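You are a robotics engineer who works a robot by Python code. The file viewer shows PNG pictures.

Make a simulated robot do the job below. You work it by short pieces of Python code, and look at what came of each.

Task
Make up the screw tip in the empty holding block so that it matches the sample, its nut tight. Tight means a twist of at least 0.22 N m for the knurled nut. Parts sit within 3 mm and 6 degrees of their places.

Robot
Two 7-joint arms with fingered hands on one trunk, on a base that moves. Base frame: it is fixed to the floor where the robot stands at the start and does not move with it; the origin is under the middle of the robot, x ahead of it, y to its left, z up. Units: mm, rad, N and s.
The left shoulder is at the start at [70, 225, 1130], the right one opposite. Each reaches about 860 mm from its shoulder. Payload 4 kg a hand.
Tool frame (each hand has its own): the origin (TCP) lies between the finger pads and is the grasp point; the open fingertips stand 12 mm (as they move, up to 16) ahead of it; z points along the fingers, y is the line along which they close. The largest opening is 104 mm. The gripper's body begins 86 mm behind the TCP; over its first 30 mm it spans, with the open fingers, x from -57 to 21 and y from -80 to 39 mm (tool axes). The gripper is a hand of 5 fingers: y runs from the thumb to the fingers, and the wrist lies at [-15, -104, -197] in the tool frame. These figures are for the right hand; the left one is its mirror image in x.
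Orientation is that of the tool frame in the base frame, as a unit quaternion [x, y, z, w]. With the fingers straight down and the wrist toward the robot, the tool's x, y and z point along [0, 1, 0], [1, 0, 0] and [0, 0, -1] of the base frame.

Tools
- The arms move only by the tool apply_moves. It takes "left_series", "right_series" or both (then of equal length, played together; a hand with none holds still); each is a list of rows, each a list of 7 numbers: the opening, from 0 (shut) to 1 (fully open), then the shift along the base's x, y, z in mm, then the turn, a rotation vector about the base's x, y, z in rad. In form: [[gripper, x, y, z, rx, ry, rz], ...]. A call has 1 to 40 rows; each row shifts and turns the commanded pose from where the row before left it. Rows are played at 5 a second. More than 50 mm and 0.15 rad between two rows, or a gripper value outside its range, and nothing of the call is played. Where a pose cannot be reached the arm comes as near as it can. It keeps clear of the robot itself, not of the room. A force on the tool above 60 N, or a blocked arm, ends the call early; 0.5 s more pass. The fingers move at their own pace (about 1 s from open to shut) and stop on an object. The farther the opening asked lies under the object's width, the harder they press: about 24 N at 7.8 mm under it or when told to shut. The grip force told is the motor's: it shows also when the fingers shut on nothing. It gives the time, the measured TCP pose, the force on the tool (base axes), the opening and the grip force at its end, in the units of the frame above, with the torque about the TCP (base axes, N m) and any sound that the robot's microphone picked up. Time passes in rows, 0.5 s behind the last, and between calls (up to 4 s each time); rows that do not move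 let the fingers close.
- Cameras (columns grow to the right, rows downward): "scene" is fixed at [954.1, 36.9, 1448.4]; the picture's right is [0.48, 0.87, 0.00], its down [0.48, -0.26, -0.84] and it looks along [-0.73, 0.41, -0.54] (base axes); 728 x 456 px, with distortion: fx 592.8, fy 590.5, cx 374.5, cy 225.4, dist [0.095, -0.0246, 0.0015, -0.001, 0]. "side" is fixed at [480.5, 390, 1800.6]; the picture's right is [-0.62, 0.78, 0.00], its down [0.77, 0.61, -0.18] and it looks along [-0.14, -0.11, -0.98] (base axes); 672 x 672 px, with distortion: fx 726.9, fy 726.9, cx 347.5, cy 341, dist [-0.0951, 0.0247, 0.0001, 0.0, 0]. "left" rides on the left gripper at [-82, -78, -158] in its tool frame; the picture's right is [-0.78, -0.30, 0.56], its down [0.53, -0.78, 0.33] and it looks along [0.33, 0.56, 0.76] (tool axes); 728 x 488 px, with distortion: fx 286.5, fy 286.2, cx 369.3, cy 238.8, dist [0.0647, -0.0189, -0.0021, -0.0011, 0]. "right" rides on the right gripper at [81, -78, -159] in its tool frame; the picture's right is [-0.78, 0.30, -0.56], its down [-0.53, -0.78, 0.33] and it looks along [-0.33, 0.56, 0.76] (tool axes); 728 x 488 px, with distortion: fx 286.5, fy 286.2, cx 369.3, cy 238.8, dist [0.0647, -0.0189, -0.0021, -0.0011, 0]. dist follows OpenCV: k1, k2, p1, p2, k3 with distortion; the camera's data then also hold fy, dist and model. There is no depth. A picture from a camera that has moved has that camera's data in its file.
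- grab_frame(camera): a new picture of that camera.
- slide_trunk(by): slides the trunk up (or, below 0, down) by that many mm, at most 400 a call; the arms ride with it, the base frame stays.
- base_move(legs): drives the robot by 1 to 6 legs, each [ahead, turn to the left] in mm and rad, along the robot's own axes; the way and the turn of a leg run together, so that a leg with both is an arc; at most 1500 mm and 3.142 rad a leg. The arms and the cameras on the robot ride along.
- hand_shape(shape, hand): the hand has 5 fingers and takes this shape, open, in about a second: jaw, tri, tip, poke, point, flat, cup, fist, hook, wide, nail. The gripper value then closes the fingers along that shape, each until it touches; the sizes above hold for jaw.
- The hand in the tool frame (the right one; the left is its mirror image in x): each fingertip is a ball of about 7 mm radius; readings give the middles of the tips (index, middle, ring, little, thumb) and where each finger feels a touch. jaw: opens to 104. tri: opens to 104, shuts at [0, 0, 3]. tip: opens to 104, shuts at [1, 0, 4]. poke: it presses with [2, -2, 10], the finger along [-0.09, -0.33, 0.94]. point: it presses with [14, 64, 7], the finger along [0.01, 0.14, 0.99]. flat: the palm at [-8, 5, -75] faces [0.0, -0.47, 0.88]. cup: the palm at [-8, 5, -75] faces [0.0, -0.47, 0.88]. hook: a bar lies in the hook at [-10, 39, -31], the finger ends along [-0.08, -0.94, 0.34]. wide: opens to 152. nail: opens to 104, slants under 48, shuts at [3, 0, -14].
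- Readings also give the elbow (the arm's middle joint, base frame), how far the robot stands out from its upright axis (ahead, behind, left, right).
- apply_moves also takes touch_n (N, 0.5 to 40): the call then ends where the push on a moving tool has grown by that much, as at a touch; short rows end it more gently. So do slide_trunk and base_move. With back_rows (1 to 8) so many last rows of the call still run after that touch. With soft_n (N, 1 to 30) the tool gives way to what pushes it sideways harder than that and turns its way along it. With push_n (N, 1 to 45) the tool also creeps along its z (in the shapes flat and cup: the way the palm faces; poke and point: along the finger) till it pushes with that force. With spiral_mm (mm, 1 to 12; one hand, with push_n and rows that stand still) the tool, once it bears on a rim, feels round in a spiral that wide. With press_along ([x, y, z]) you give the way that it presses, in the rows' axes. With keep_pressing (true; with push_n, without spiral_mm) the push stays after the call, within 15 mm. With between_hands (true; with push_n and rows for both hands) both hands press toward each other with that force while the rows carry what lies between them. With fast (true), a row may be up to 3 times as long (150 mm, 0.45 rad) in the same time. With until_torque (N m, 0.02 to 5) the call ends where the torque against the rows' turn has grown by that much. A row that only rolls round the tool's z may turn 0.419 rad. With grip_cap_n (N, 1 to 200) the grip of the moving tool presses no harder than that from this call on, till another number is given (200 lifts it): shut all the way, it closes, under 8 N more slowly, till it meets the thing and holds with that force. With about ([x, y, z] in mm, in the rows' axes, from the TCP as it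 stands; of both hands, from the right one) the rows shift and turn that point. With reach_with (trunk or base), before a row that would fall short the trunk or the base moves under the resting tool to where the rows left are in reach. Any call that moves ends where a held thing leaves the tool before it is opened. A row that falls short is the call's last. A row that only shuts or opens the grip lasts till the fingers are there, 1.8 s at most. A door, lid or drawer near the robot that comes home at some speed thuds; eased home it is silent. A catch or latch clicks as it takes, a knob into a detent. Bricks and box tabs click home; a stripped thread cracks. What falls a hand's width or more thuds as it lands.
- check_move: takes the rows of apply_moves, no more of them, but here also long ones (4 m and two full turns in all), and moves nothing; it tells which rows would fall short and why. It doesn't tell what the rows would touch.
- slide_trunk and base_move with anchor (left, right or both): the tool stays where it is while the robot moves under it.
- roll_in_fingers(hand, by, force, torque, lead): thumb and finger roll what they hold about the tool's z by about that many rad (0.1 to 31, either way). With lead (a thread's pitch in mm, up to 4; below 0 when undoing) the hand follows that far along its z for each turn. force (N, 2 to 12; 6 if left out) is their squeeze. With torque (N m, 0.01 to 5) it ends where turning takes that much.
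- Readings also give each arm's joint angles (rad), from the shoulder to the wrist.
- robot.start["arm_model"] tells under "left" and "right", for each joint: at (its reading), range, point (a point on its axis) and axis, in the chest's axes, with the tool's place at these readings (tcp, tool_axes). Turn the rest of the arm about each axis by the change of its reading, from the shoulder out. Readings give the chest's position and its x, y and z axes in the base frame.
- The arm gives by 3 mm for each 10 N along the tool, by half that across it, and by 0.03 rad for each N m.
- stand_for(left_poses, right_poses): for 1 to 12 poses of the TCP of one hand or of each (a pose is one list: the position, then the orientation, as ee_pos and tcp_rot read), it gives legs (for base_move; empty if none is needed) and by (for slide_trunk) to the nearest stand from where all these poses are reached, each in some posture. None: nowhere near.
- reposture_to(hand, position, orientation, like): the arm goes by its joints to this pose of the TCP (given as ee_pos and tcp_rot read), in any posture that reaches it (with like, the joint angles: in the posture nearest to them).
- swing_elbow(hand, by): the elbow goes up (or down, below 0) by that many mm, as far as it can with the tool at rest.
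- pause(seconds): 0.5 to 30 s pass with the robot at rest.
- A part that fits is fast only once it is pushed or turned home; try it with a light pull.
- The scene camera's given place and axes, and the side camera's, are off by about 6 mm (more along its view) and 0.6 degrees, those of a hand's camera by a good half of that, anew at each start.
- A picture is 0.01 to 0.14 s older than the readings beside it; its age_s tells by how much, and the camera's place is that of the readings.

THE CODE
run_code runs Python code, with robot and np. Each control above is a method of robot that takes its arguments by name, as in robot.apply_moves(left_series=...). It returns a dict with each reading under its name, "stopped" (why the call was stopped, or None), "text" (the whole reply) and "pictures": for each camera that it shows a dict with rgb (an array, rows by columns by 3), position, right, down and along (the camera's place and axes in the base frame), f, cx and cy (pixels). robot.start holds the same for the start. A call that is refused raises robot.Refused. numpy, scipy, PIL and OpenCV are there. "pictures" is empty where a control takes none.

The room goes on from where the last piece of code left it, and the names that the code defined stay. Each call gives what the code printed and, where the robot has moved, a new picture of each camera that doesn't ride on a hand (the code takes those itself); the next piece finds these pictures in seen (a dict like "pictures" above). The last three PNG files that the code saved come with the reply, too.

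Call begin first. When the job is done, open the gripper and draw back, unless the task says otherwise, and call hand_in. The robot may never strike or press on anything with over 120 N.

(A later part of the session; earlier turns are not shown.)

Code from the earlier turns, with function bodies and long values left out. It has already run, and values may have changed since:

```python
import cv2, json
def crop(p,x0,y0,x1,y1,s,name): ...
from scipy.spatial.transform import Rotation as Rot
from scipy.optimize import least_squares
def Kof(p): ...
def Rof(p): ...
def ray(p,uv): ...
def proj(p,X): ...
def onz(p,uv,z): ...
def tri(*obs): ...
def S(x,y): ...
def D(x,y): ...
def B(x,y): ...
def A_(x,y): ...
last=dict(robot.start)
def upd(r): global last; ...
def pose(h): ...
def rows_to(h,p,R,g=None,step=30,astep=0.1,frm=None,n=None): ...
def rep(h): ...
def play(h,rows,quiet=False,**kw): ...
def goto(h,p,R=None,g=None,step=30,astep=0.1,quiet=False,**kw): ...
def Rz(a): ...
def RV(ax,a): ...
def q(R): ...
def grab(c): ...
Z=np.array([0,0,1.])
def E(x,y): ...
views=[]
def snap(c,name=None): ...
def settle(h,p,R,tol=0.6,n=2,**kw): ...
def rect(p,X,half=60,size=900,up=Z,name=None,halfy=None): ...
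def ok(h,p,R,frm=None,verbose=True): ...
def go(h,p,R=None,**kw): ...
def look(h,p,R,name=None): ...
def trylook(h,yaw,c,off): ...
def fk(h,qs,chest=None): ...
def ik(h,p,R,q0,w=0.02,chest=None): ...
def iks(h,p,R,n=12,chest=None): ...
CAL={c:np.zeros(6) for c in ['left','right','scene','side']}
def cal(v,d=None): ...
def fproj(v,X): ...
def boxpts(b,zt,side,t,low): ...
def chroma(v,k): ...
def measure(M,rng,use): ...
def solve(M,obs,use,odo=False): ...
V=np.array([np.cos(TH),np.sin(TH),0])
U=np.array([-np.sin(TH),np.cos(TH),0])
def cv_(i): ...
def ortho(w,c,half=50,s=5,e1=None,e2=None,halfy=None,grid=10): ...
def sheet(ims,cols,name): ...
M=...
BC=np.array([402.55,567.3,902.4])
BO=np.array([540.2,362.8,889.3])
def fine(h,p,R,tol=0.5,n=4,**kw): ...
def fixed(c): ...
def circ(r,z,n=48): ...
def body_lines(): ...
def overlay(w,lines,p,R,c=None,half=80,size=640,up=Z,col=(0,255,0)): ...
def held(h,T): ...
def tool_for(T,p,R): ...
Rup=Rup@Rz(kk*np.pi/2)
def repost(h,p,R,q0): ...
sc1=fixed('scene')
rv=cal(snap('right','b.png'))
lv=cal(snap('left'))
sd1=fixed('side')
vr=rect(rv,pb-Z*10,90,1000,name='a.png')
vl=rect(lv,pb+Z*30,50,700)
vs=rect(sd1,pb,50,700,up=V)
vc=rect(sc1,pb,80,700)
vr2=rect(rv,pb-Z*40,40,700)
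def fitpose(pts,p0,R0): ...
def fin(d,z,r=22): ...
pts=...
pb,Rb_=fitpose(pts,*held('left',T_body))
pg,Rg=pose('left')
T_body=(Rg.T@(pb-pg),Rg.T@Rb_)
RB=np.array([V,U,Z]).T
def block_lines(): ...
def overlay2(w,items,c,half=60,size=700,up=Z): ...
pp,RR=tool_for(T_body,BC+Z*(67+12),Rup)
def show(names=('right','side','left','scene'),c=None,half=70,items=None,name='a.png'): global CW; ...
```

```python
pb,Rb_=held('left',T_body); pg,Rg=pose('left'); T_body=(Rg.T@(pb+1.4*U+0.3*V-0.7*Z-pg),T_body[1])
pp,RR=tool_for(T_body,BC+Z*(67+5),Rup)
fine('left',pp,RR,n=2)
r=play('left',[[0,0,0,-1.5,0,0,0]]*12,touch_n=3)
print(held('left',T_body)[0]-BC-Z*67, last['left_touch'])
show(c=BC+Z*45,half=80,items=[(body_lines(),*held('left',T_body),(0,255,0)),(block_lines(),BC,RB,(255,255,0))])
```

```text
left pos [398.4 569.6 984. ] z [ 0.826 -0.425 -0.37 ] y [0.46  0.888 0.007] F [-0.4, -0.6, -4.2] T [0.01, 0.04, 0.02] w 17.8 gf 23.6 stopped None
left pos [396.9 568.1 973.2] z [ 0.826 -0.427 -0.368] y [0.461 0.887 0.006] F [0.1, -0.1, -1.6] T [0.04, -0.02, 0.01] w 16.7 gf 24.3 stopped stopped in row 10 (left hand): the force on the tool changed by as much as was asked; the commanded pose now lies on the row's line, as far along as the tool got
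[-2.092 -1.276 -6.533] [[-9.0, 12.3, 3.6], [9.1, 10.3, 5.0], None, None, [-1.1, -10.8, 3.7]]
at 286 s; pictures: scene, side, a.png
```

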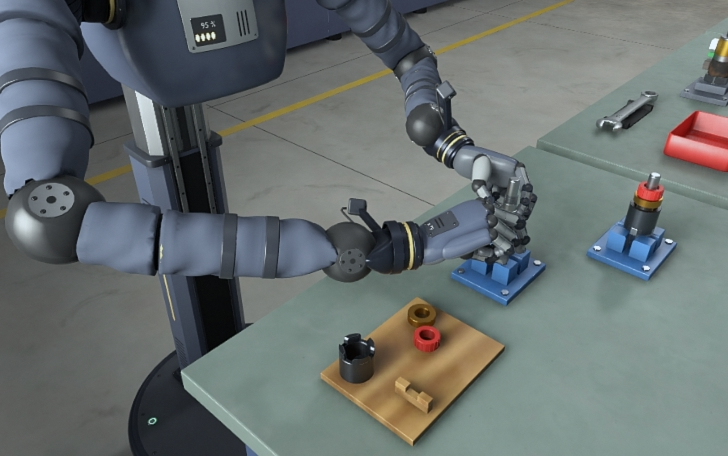

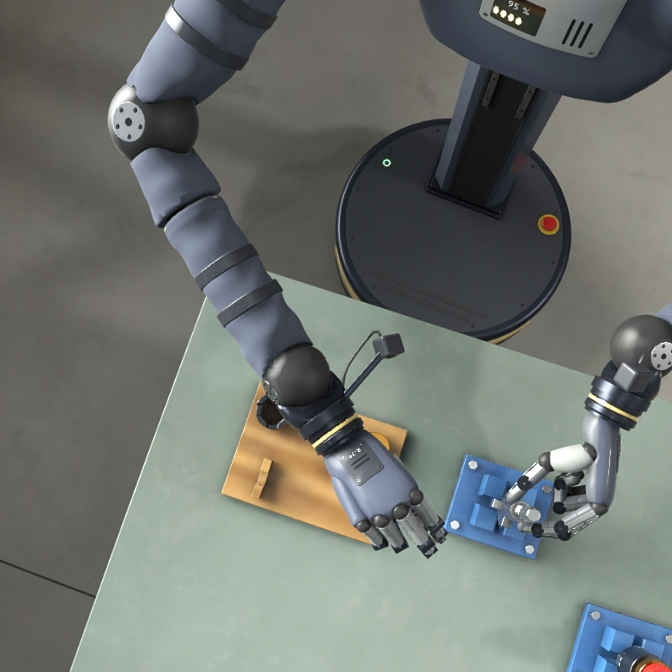

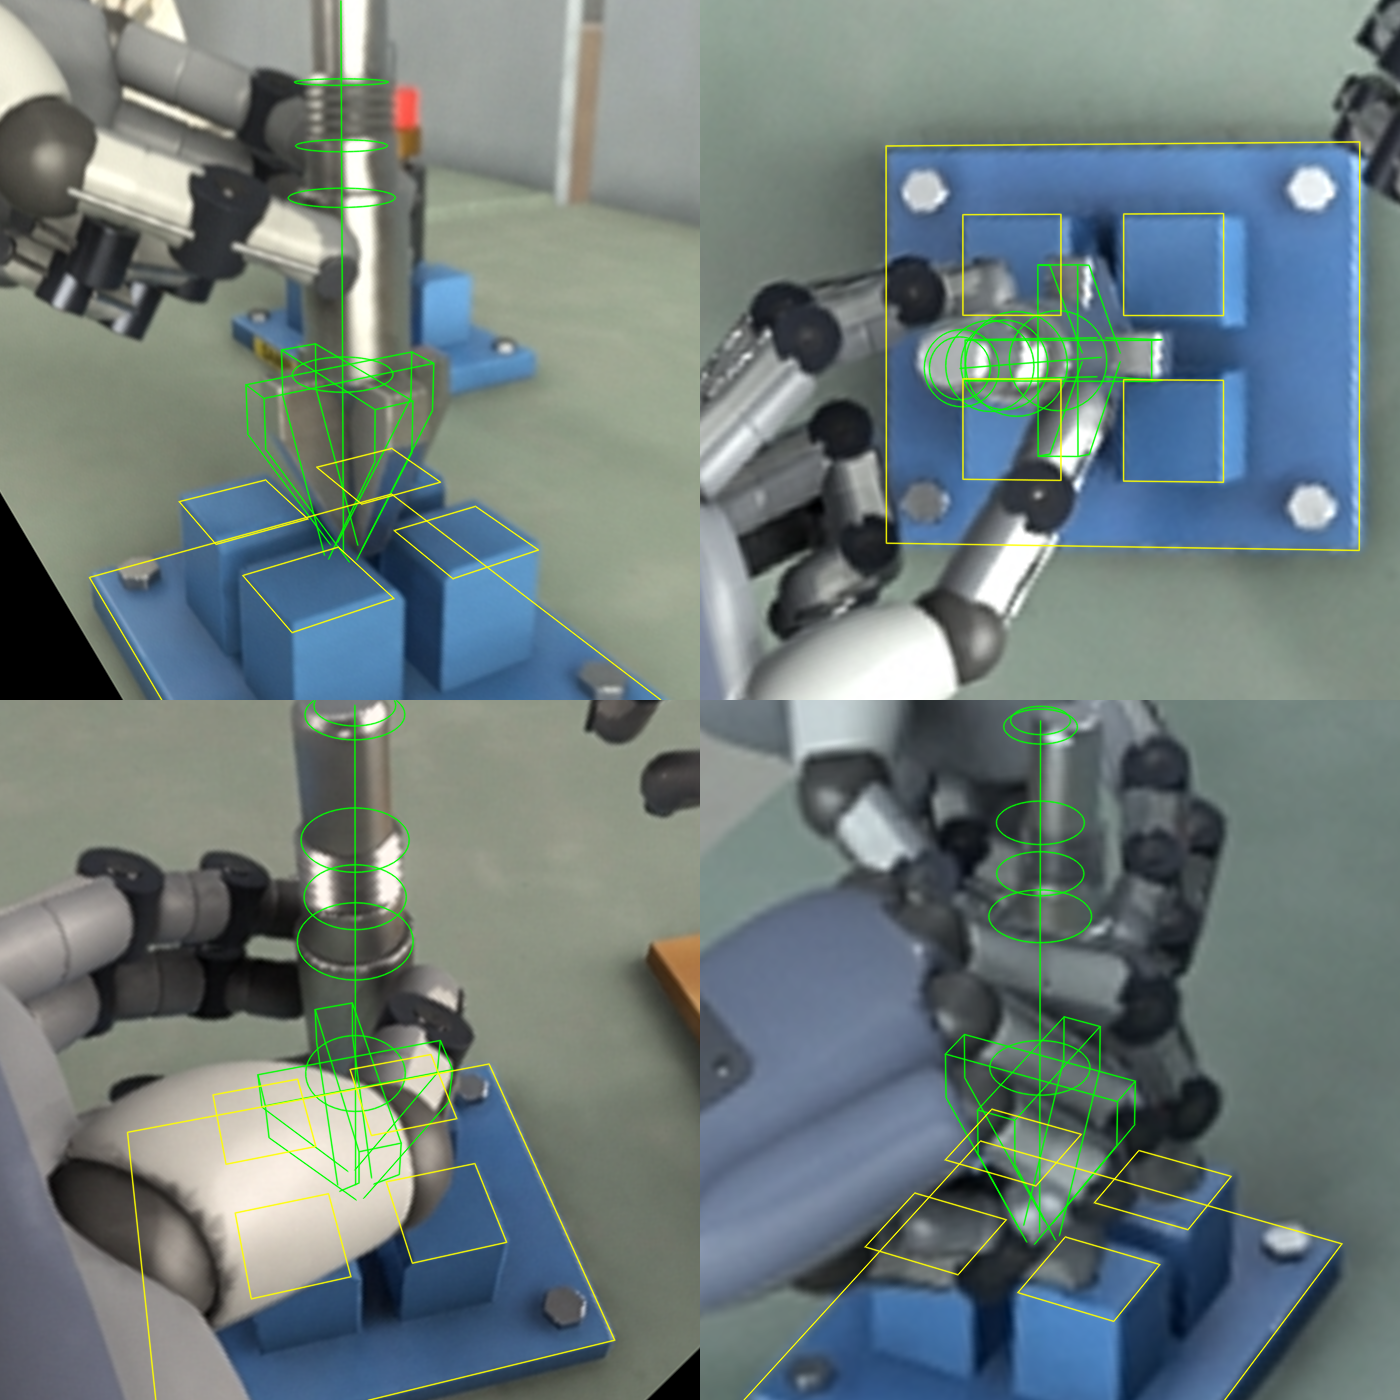

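```python
def st(): 
    print('   body off',held('left',T_body)[0]-BC-Z*67,'touch',last['left_touch'],'meanF',last.get('left_mean force'))
r=play('left',[[0,1.0,0.3,0,0,0,0]]*2+[[0,0,0,0,0,0,0]]*3); st()
r=play('left',[[0,0,0,-1.5,0,0,0]]*8,touch_n=4); st()
show(c=BC+Z*45,half=80,items=[(body_lines(),*held('left',T_body),(0,255,0)),(block_lines(),BC,RB,(255,255,0))])
```

```text
left pos [399.7 567.4 973.3] z [ 0.827 -0.427 -0.365] y [0.461 0.887 0.007] F [-0.8, -0.1, -1.1] T [-0.02, 0.07, -0.02] w 16.4 gf 23.8 stopped None
   body off [ 0.735 -1.983 -6.422] touch [[-10.0, 11.8, 2.7], [10.1, 11.2, 5.6], None, None, [-0.9, -10.8, 2.7]] meanF [-0.45, -0.17, -1.04]
left pos [399.4 568.2 972.6] z [ 0.827 -0.427 -0.366] y [0.461 0.887 0.006] F [-1.5, -0.9, -1.3] T [-0.09, 0.08, -0.03] w 16.5 gf 23.9 stopped stopped in row 4 (left hand): the force on the tool changed by as much as was asked; the commanded pose now lies on the row's line, as far along as the tool got
   body off [ 0.418 -1.18  -7.128] touch [[-10.5, 12.1, 2.9], [8.6, 11.6, 4.6], None, None, [-1.2, -12.8, 3.2]] meanF [-0.45, -0.17, -1.04]
at 289 s; pictures: scene, side, a.png
```

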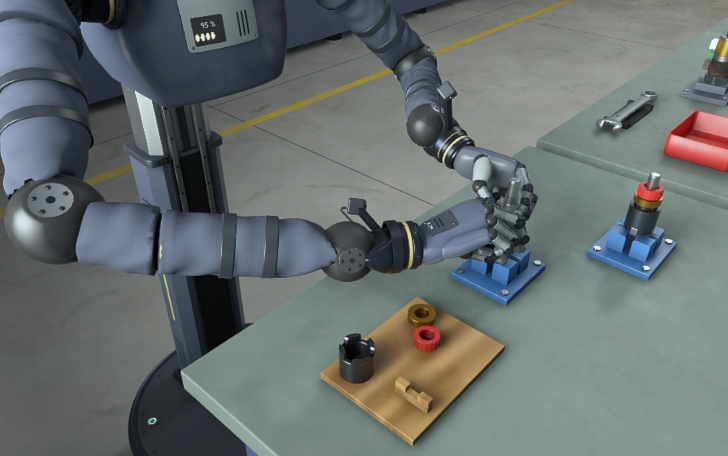

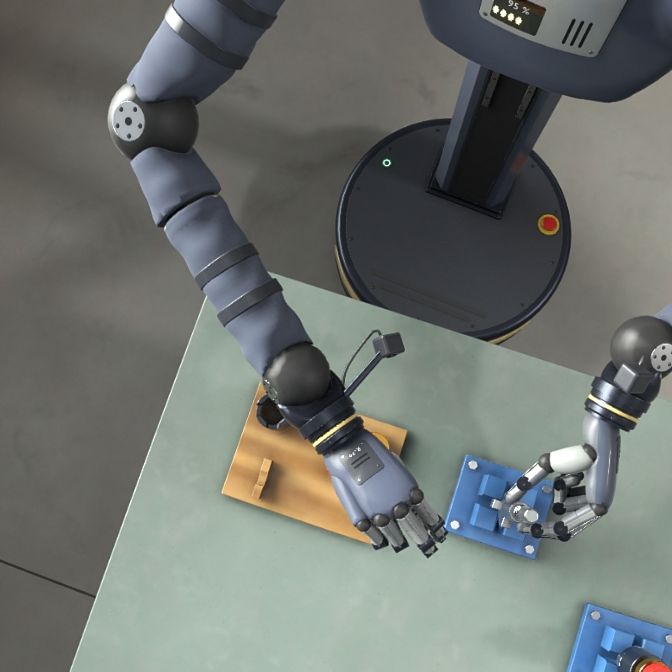

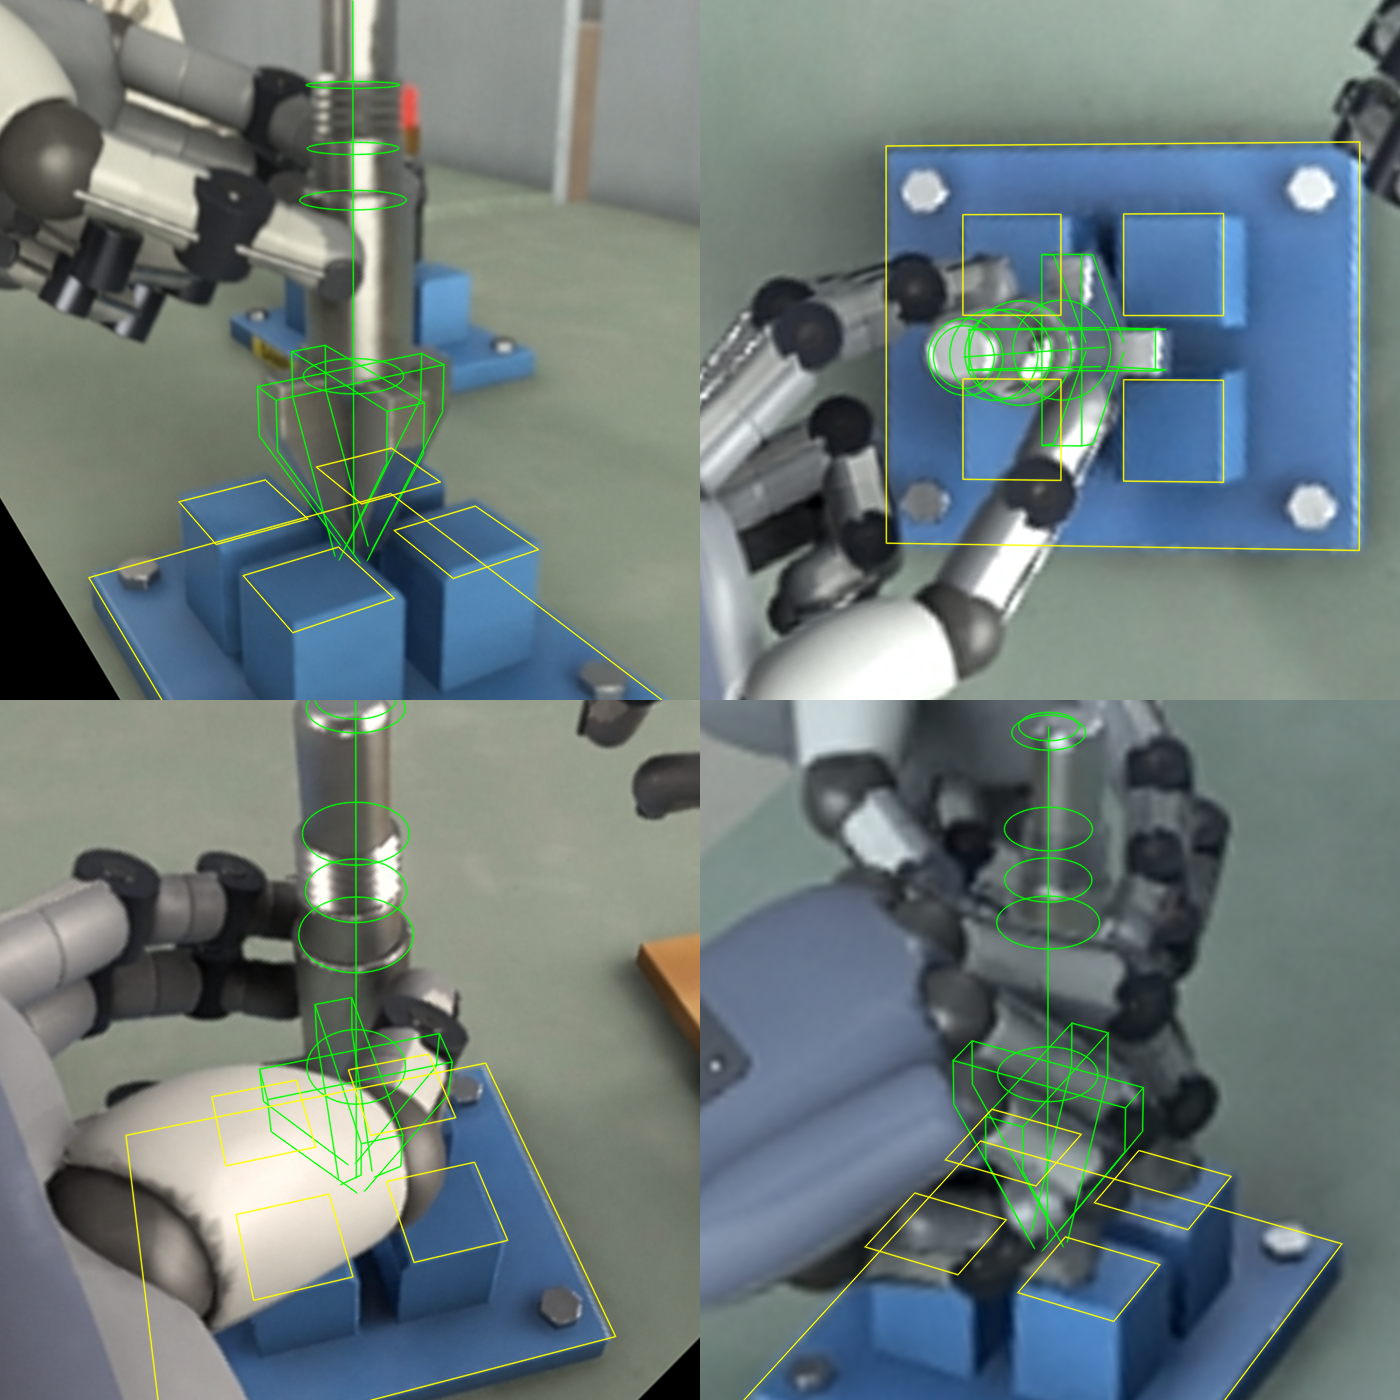

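```python
sheet([rect(CW['right'],BC+Z*20,35,800)['rgb'],rect(CW['side'],BC+Z*30,45,800,up=V)['rgb']],2,'a.png')
sheet([ortho(cv_(i),BC,16,20,grid=5) for i in (3,16,5,18)],2,'b.png')
sheet([ortho(cv_(i),BO+U*40,32,10,grid=5) for i in (2,1,10,27)],2,'c.png')
```

```text
at 289 s; pictures: a.png, b.png, c.png
```

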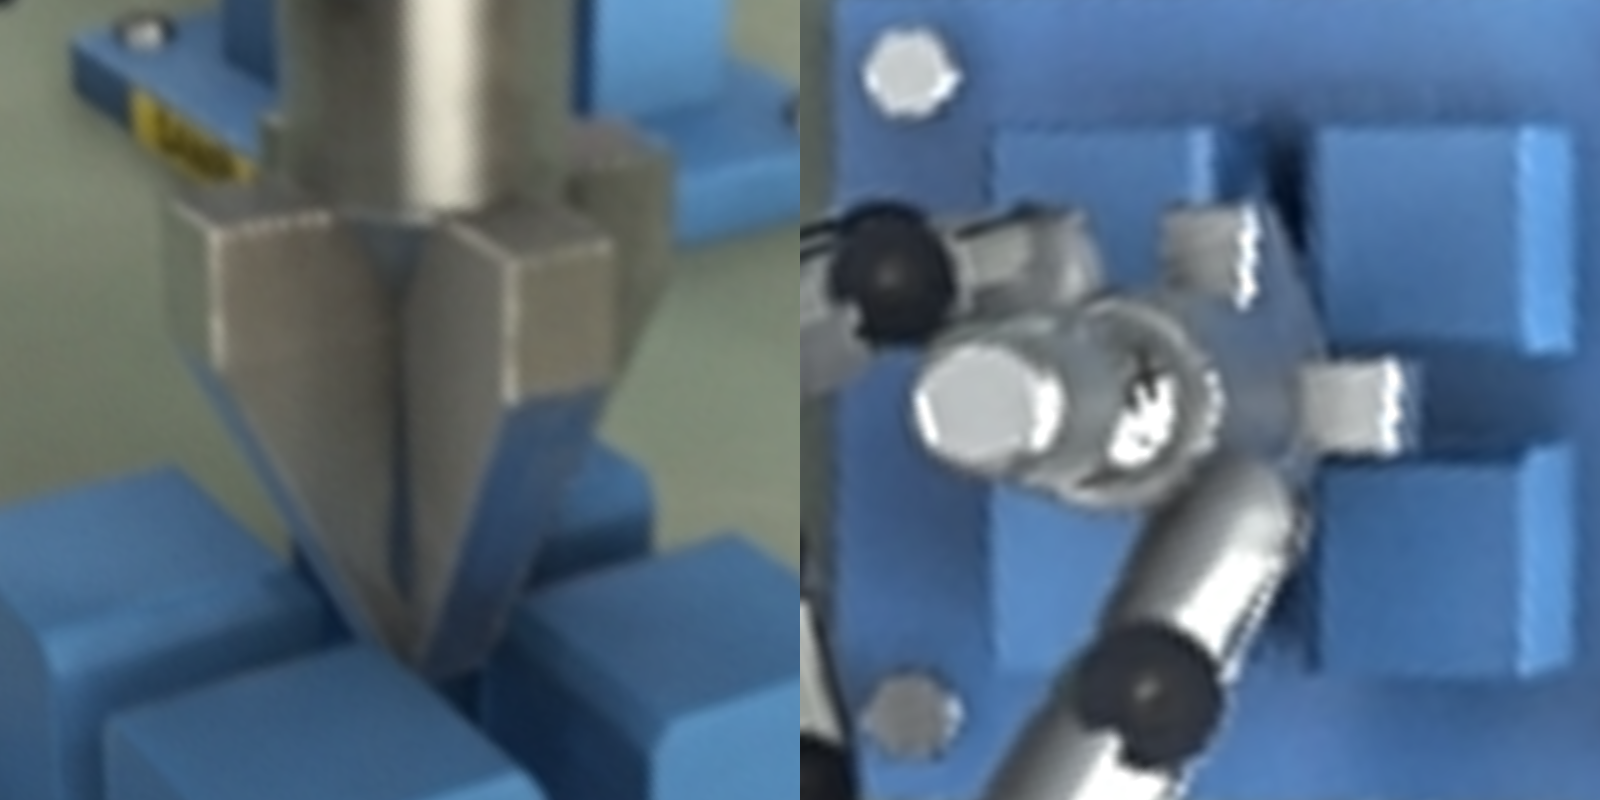

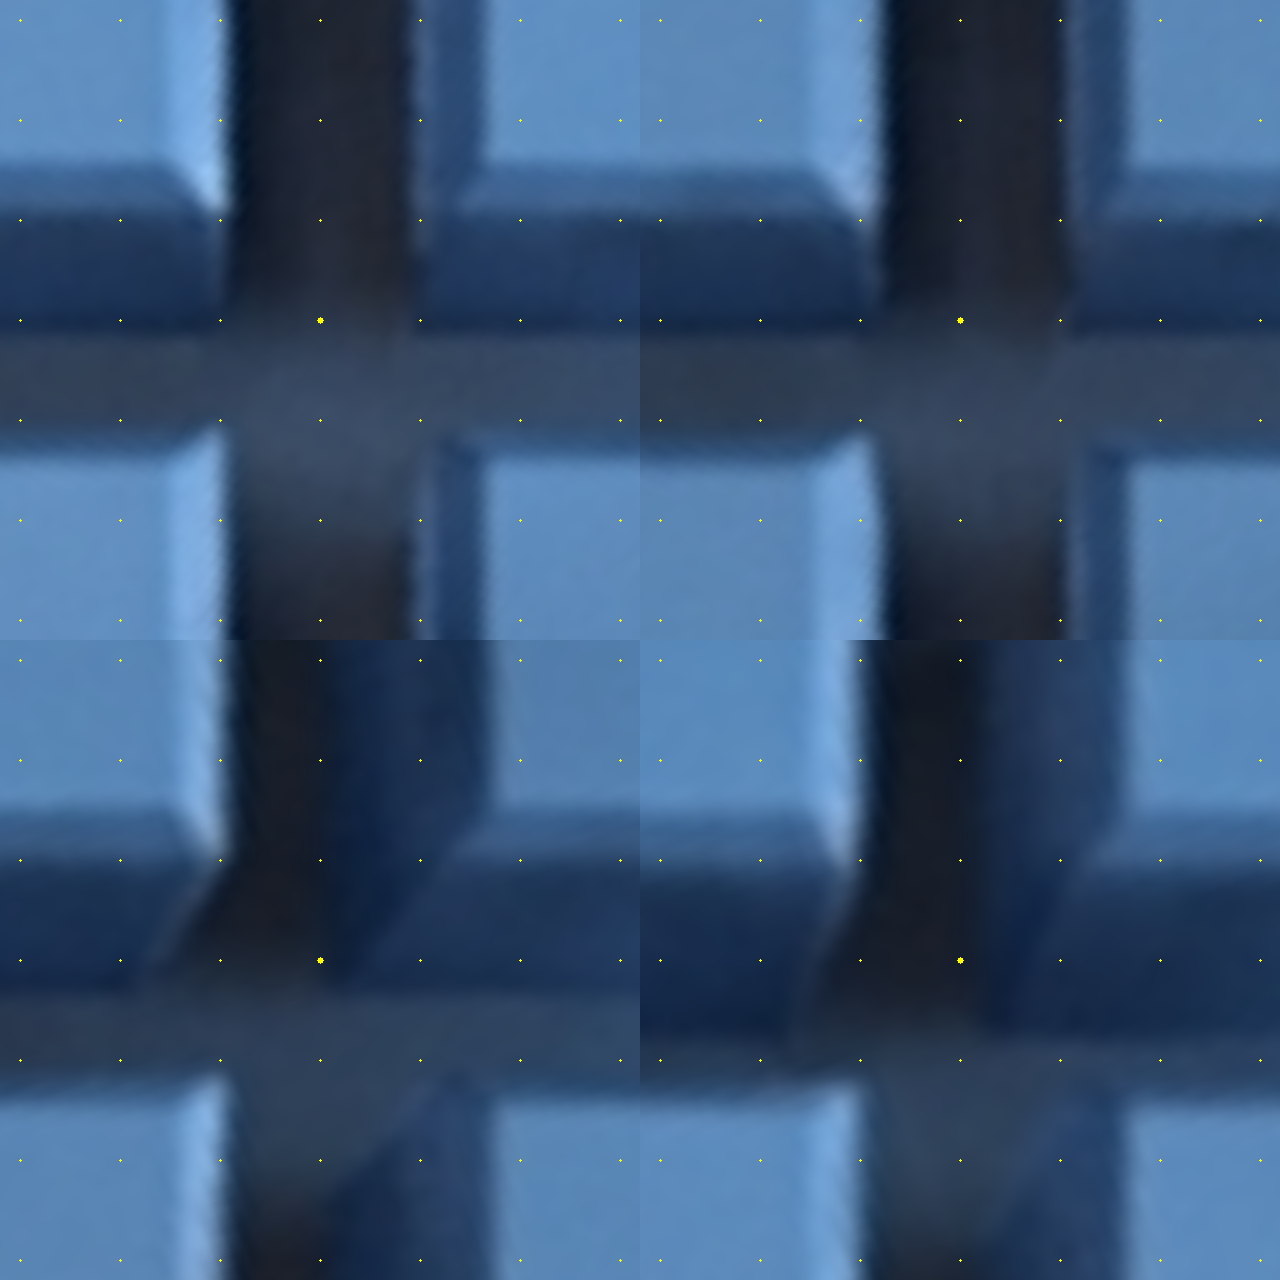

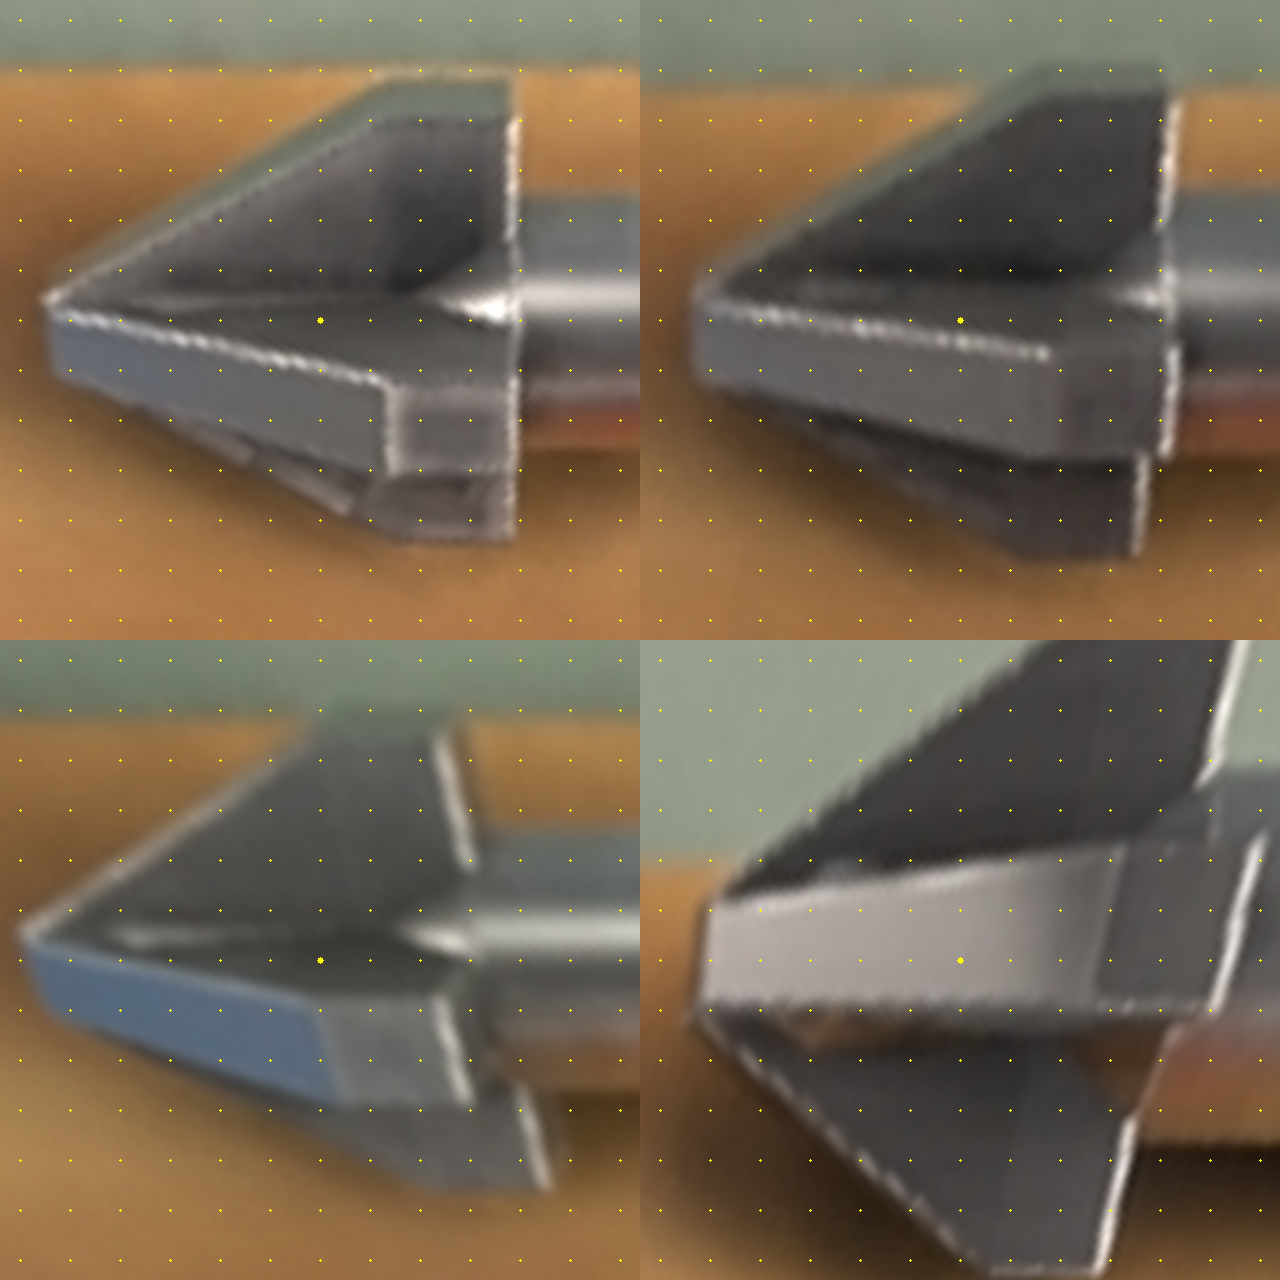

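```python
def body_lines():
    L=[circ(11.5,-20.5),circ(11.5,20),circ(9.7,31),circ(9.7,44),circ(8,68),circ(6.5,69.5),np.array([[0,0,-67.],[0,0,69.5]])]
    for k in range(4):
        for s in (-1,1):
            L.append(np.array([[10,4.9*s,-20.5],[22,4.9*s,-20.5],[22,4.9*s,-32.5],[3.2,3.2*s,-66.5]])@Rz(k*np.pi/2).T)
        L.append(np.array([[22,-4.9,-20.5],[22,4.9,-20.5]])@Rz(k*np.pi/2).T)
        L.append(np.array([[3.2,-3.2,-66.5],[3.2,3.2,-66.5]])@Rz(k*np.pi/2).T)
    return L
BC=BC-0.3*U+0.25*V
r=play('left',[[0,0,0,1.5,0,0,0]]*6+[[0,0,0,0,0,0,0]]*4); st()
show(c=BC+Z*65,half=85,items=[(body_lines(),*held('left',T_body),(0,255,0)),(block_lines(),BC,RB,(255,255,0))])
vr2=rect(CW['right'],BC+Z*25,35,800); vs=rect(CW['side'],BC+Z*70,35,800,up=V); vr=rect(CW['right'],BC+Z*105,45,800); vl=rect(CW['left'],BC+Z*105,45,800)
sheet([vr2['rgb'],vs['rgb'],vr['rgb'],vl['rgb']],2,'b.png')
```

```text
left pos [400.4 568.3 980.7] z [ 0.826 -0.427 -0.369] y [0.461 0.887 0.006] F [-0.4, 1.2, -2.7] T [0.0, 0.02, -0.01] w 16.5 gf 24.2 stopped None
   body off [ 1.053 -0.876  0.961] touch [[-7.6, 11.2, 3.2], [10.4, 12.6, 5.7], None, None, [1.0, -11.9, 3.4]] meanF [0.19, -0.01, -3.61]
at 291 s; pictures: scene, side, a.png, b.png
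```

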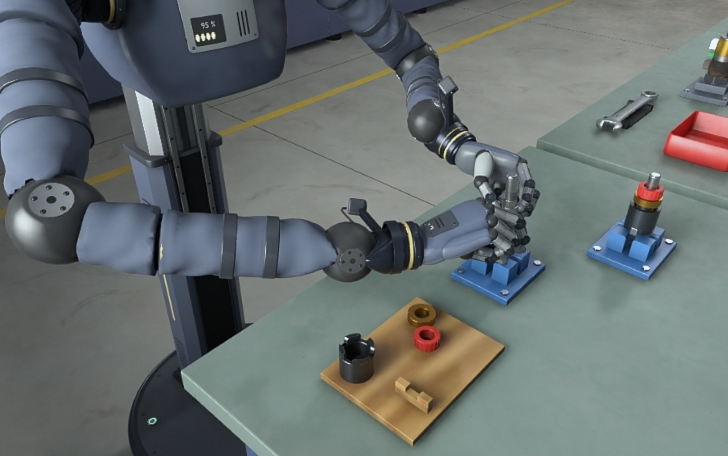

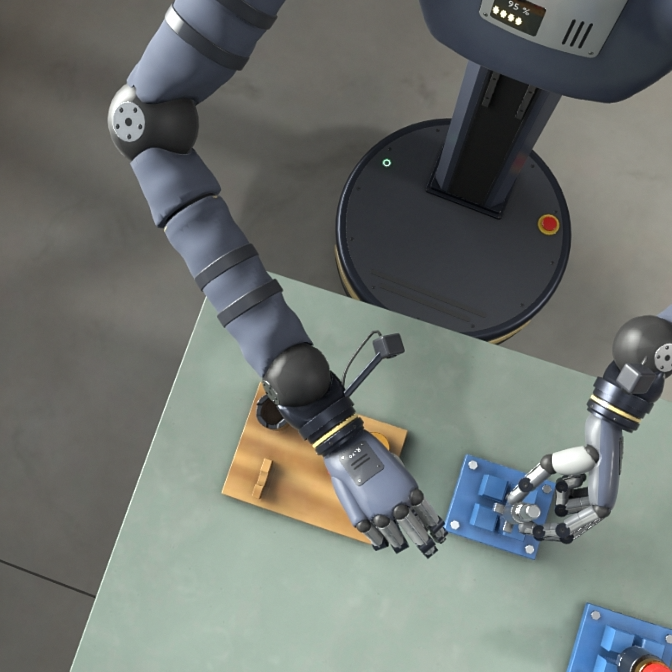

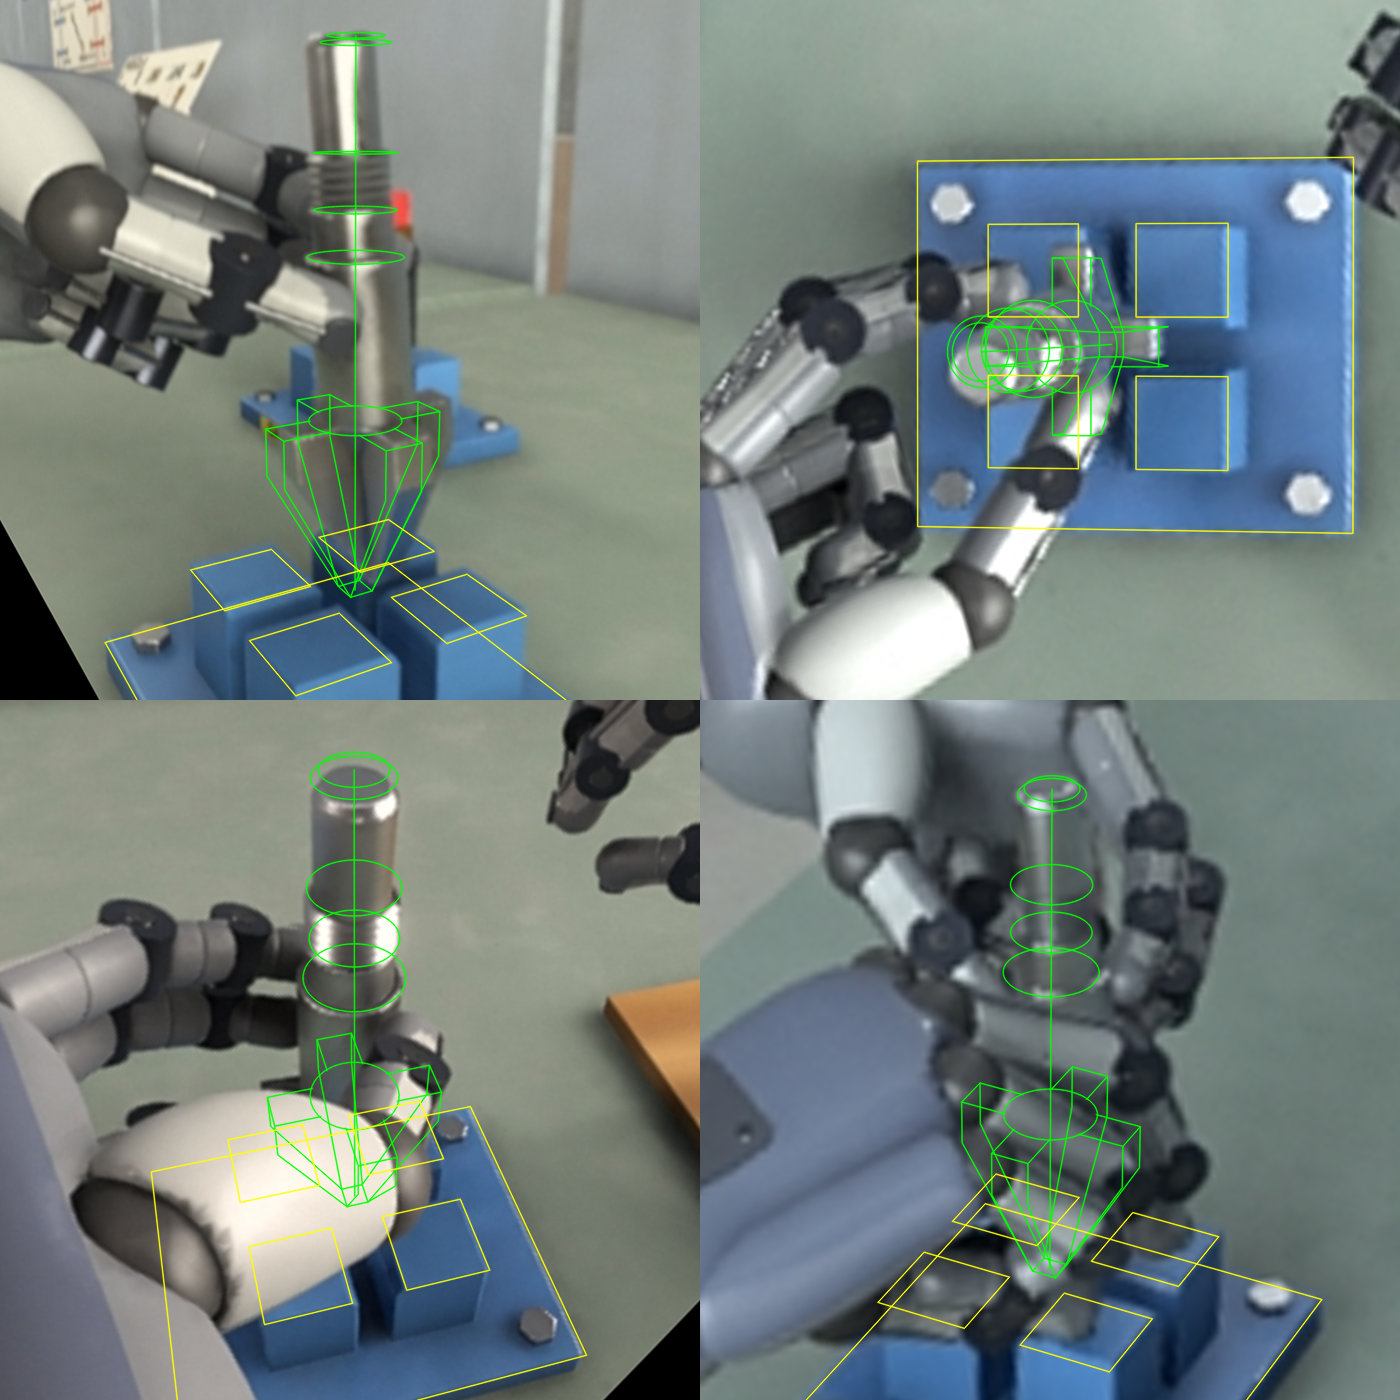

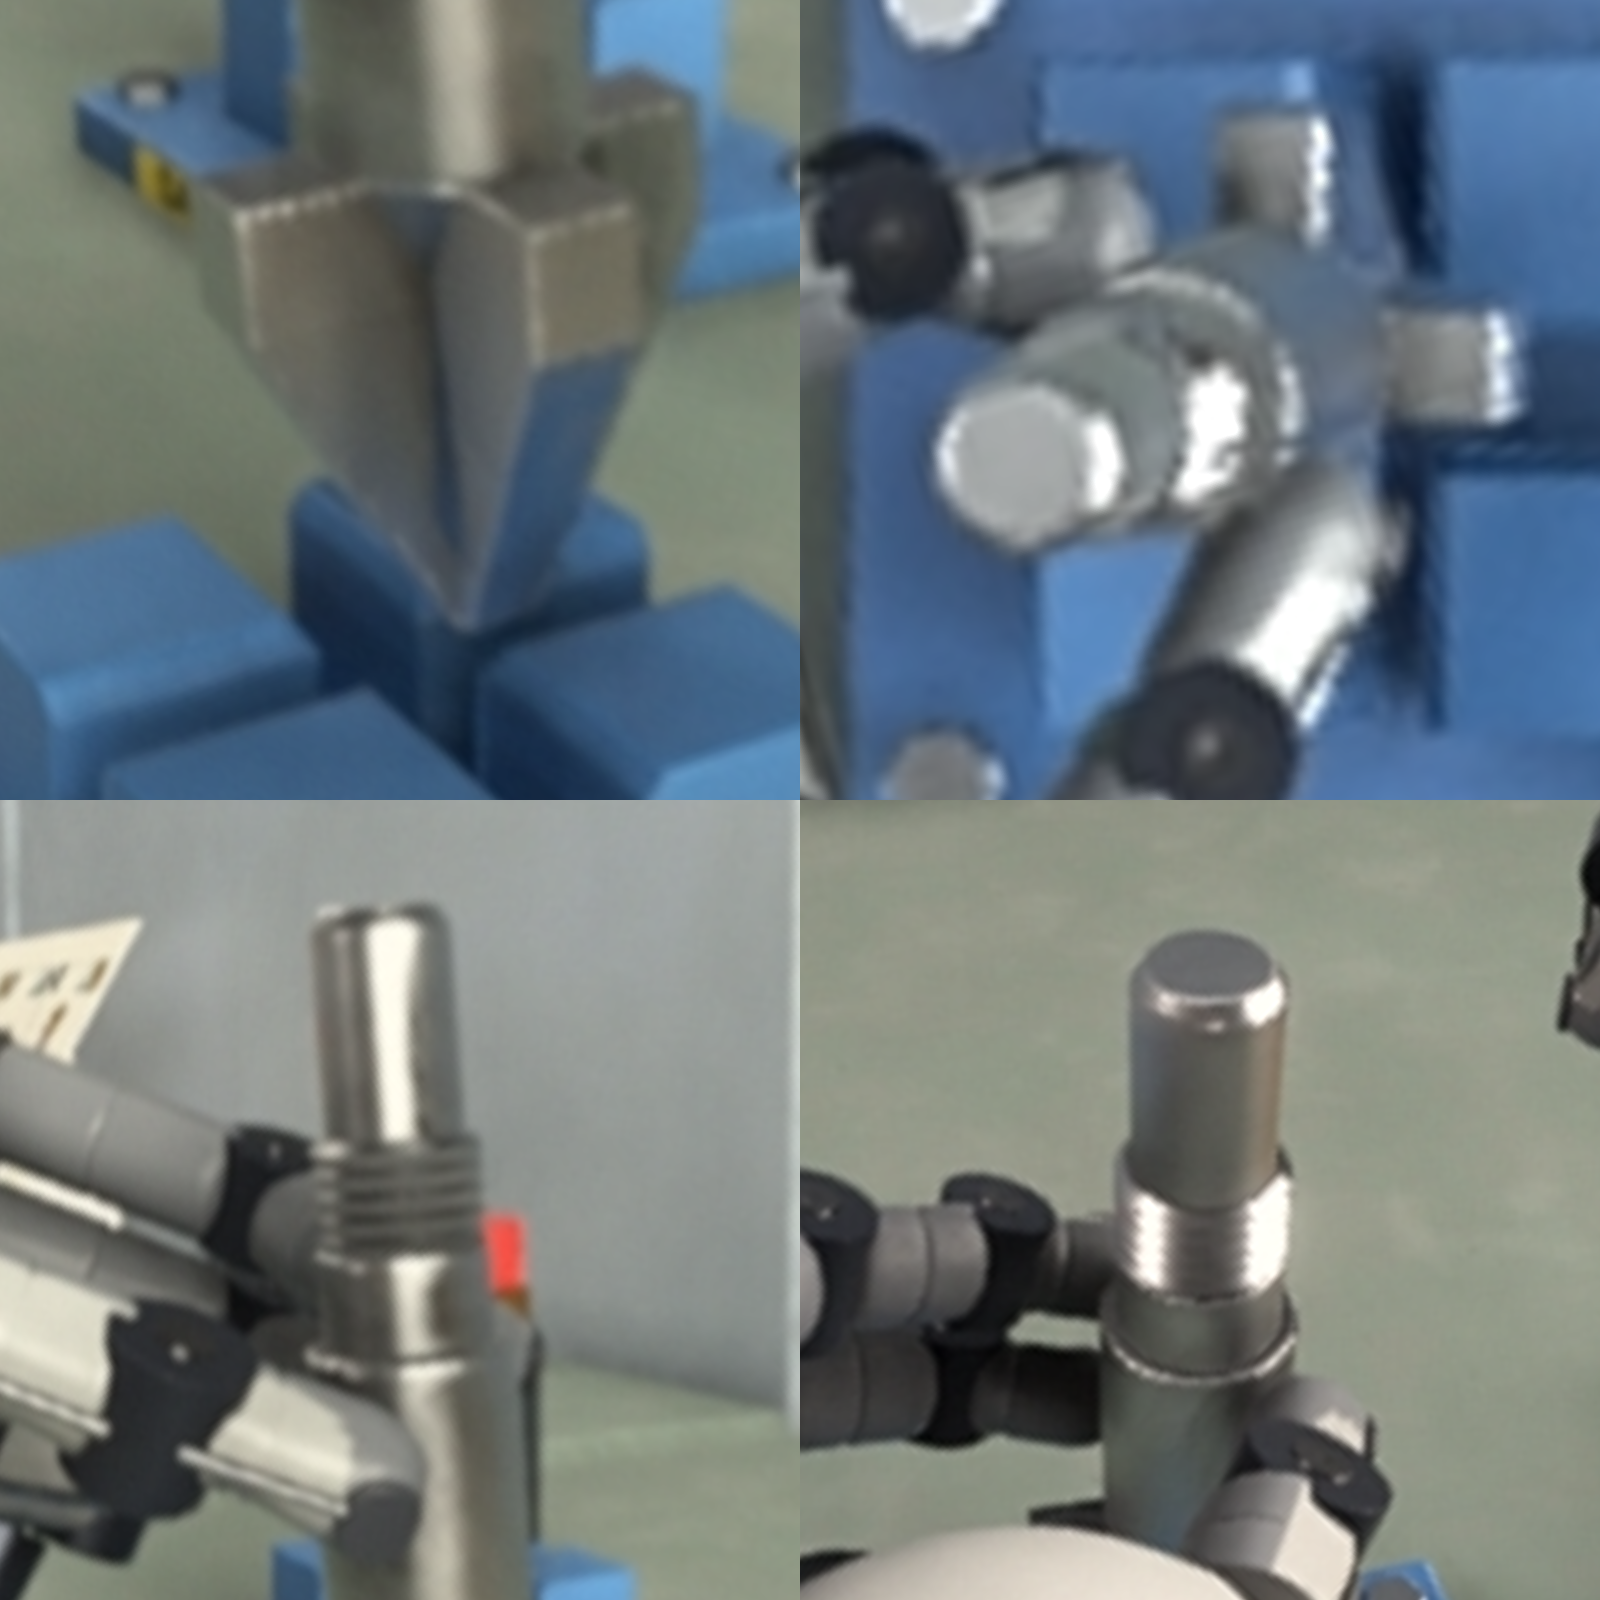

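```python
def fixview(v,rng=4):
    # refine one view's pose on the tray and plate outlines
    views.append(v); i=len(views)-1; d=np.zeros(6)
    for it in range(2):
        views[i]=v; save=CAL[v['cam']].copy(); CAL[v['cam']]=save+d
        ob=measure(M,rng,[i]); CAL[v['cam']]=save
        if not ob: break
        def f(x):
            w=cal(v,save+x)
            return np.r_[np.concatenate([((fproj(w,boxpts(M[6*k:6*k+6],M[12],side,t,low)[0])-uv)*nn).sum(1) for _,k,side,t,low,uv,nn in ob])*0.7,x/[.5,.5,.5,2,2,2]]
        d=least_squares(f,d,loss='soft_l1').x
    views.pop(); return d
vraw=[v for v in views if v['cam']=='right'][-1]
dR=fixview(vraw); print(dR)
wr=cal(vraw,CAL['right']+dR)
def reuse(vv,wold,wnew):
    v=dict(vv); Rd=Rof(wnew).T@Rof(wold); v['position']=wnew['position']
    for k in('right','down','along'): v[k]=Rd@vv[k]
    return v
a2=reuse(vr2,CW['right'],wr); a1=reuse(vr,CW['right'],wr)
pts=[(a2,fin(-U,-20.5),(580,224)),(a2,fin(-U,-32.5),(585,355)),(a2,fin(-V,-20.5),(215,200)),(a2,[0,0,-66.5],(490,612)),
 (vs,[0,0,69.5],(222,462)),(vs,fin(-U,-20.5),(697,367)),(vs,fin(V,-20.5),(472,115)),(a1,[0,0,69.5],(380,108)),(a1,[0,0,20],(415,555)),(vl,[0,0,69.5],(407,162)),(vl,[0,0,20],(400,525))]
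pb,Rb_=fitpose(pts,*held('left',T_body))
print(pb-BC,Rb_[:,2],np.degrees(Rot.from_matrix(Rb_@Rup.T).as_rotvec()),'tip',pb-66.5*Rb_[:,2]-BC)
pg,Rg=pose('left'); T_body=(Rg.T@(pb-pg),Rg.T@Rb_); print(T_body)
pp,RR=tool_for(T_body,BC+Z*(66.5+5),Rup)
go('left',pp+Z*3,RR,step=3,astep=0.02)
go('left',pp,RR,step=1.5)
fine('left',pp,RR,n=2); st()
show(c=BC+Z*65,half=85,items=[(body_lines(),*held('left',T_body),(0,255,0)),(block_lines(),BC,RB,(255,255,0))])
sheet([rect(CW['right'],BC+Z*20,35,800)['rgb'],rect(CW['side'],BC+Z*30,45,800,up=V)['rgb']],2,'b.png')
```

```text
[-0.573 -0.306  0.306 -0.304  0.274 -1.517]
res mm [[-0.0, 0.6], [0.1, 1.2], [-0.3, 0.7], [-0.4, 0.1], [-0.8, -0.0], [0.1, 0.0], [-0.2, -0.8], [-0.5, -0.0], [-0.6, -0.6], [0.6, -0.3], [0.1, -1.8]]
[ 2.243  0.642 68.194] [-0.084 -0.032  0.996] [ 2.018 -4.733 -3.963] tip [7.806 2.789 1.962]
(array([7.758, 1.631, 7.871]), array([[ 0.25 ,  0.346, -0.904],
       [ 0.726, -0.684, -0.061],
       [-0.64 , -0.641, -0.423]]))
left pos [399.2 566.5 986.1] z [ 0.825 -0.383 -0.415] y [ 0.395  0.917 -0.06 ] F [-0.3, -0.5, -4.1] T [0.01, 0.0, 0.04] w 16.5 gf 23.4 stopped None
left pos [399.7 568.6 985.6] z [ 0.82  -0.382 -0.426] y [ 0.395  0.917 -0.06 ] F [1.0, 0.1, -3.9] T [-0.01, 0.0, 0.01] w 16.5 gf 24.3 stopped None
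left pos [399.3 568.4 982.4] z [ 0.82  -0.382 -0.426] y [ 0.395  0.917 -0.06 ] F [0.0, -0.2, -4.3] T [0.02, 0.01, -0.01] w 16.5 gf 23.8 stopped None
   body off [0.309 0.713 2.546] touch [[-8.3, 10.8, 3.2], [10.3, 11.1, 5.4], None, None, [0.0, -11.7, 3.6]] meanF [-0.29, -0.09, -3.72]
at 295 s; pictures: scene, side, a.png, b.png
```

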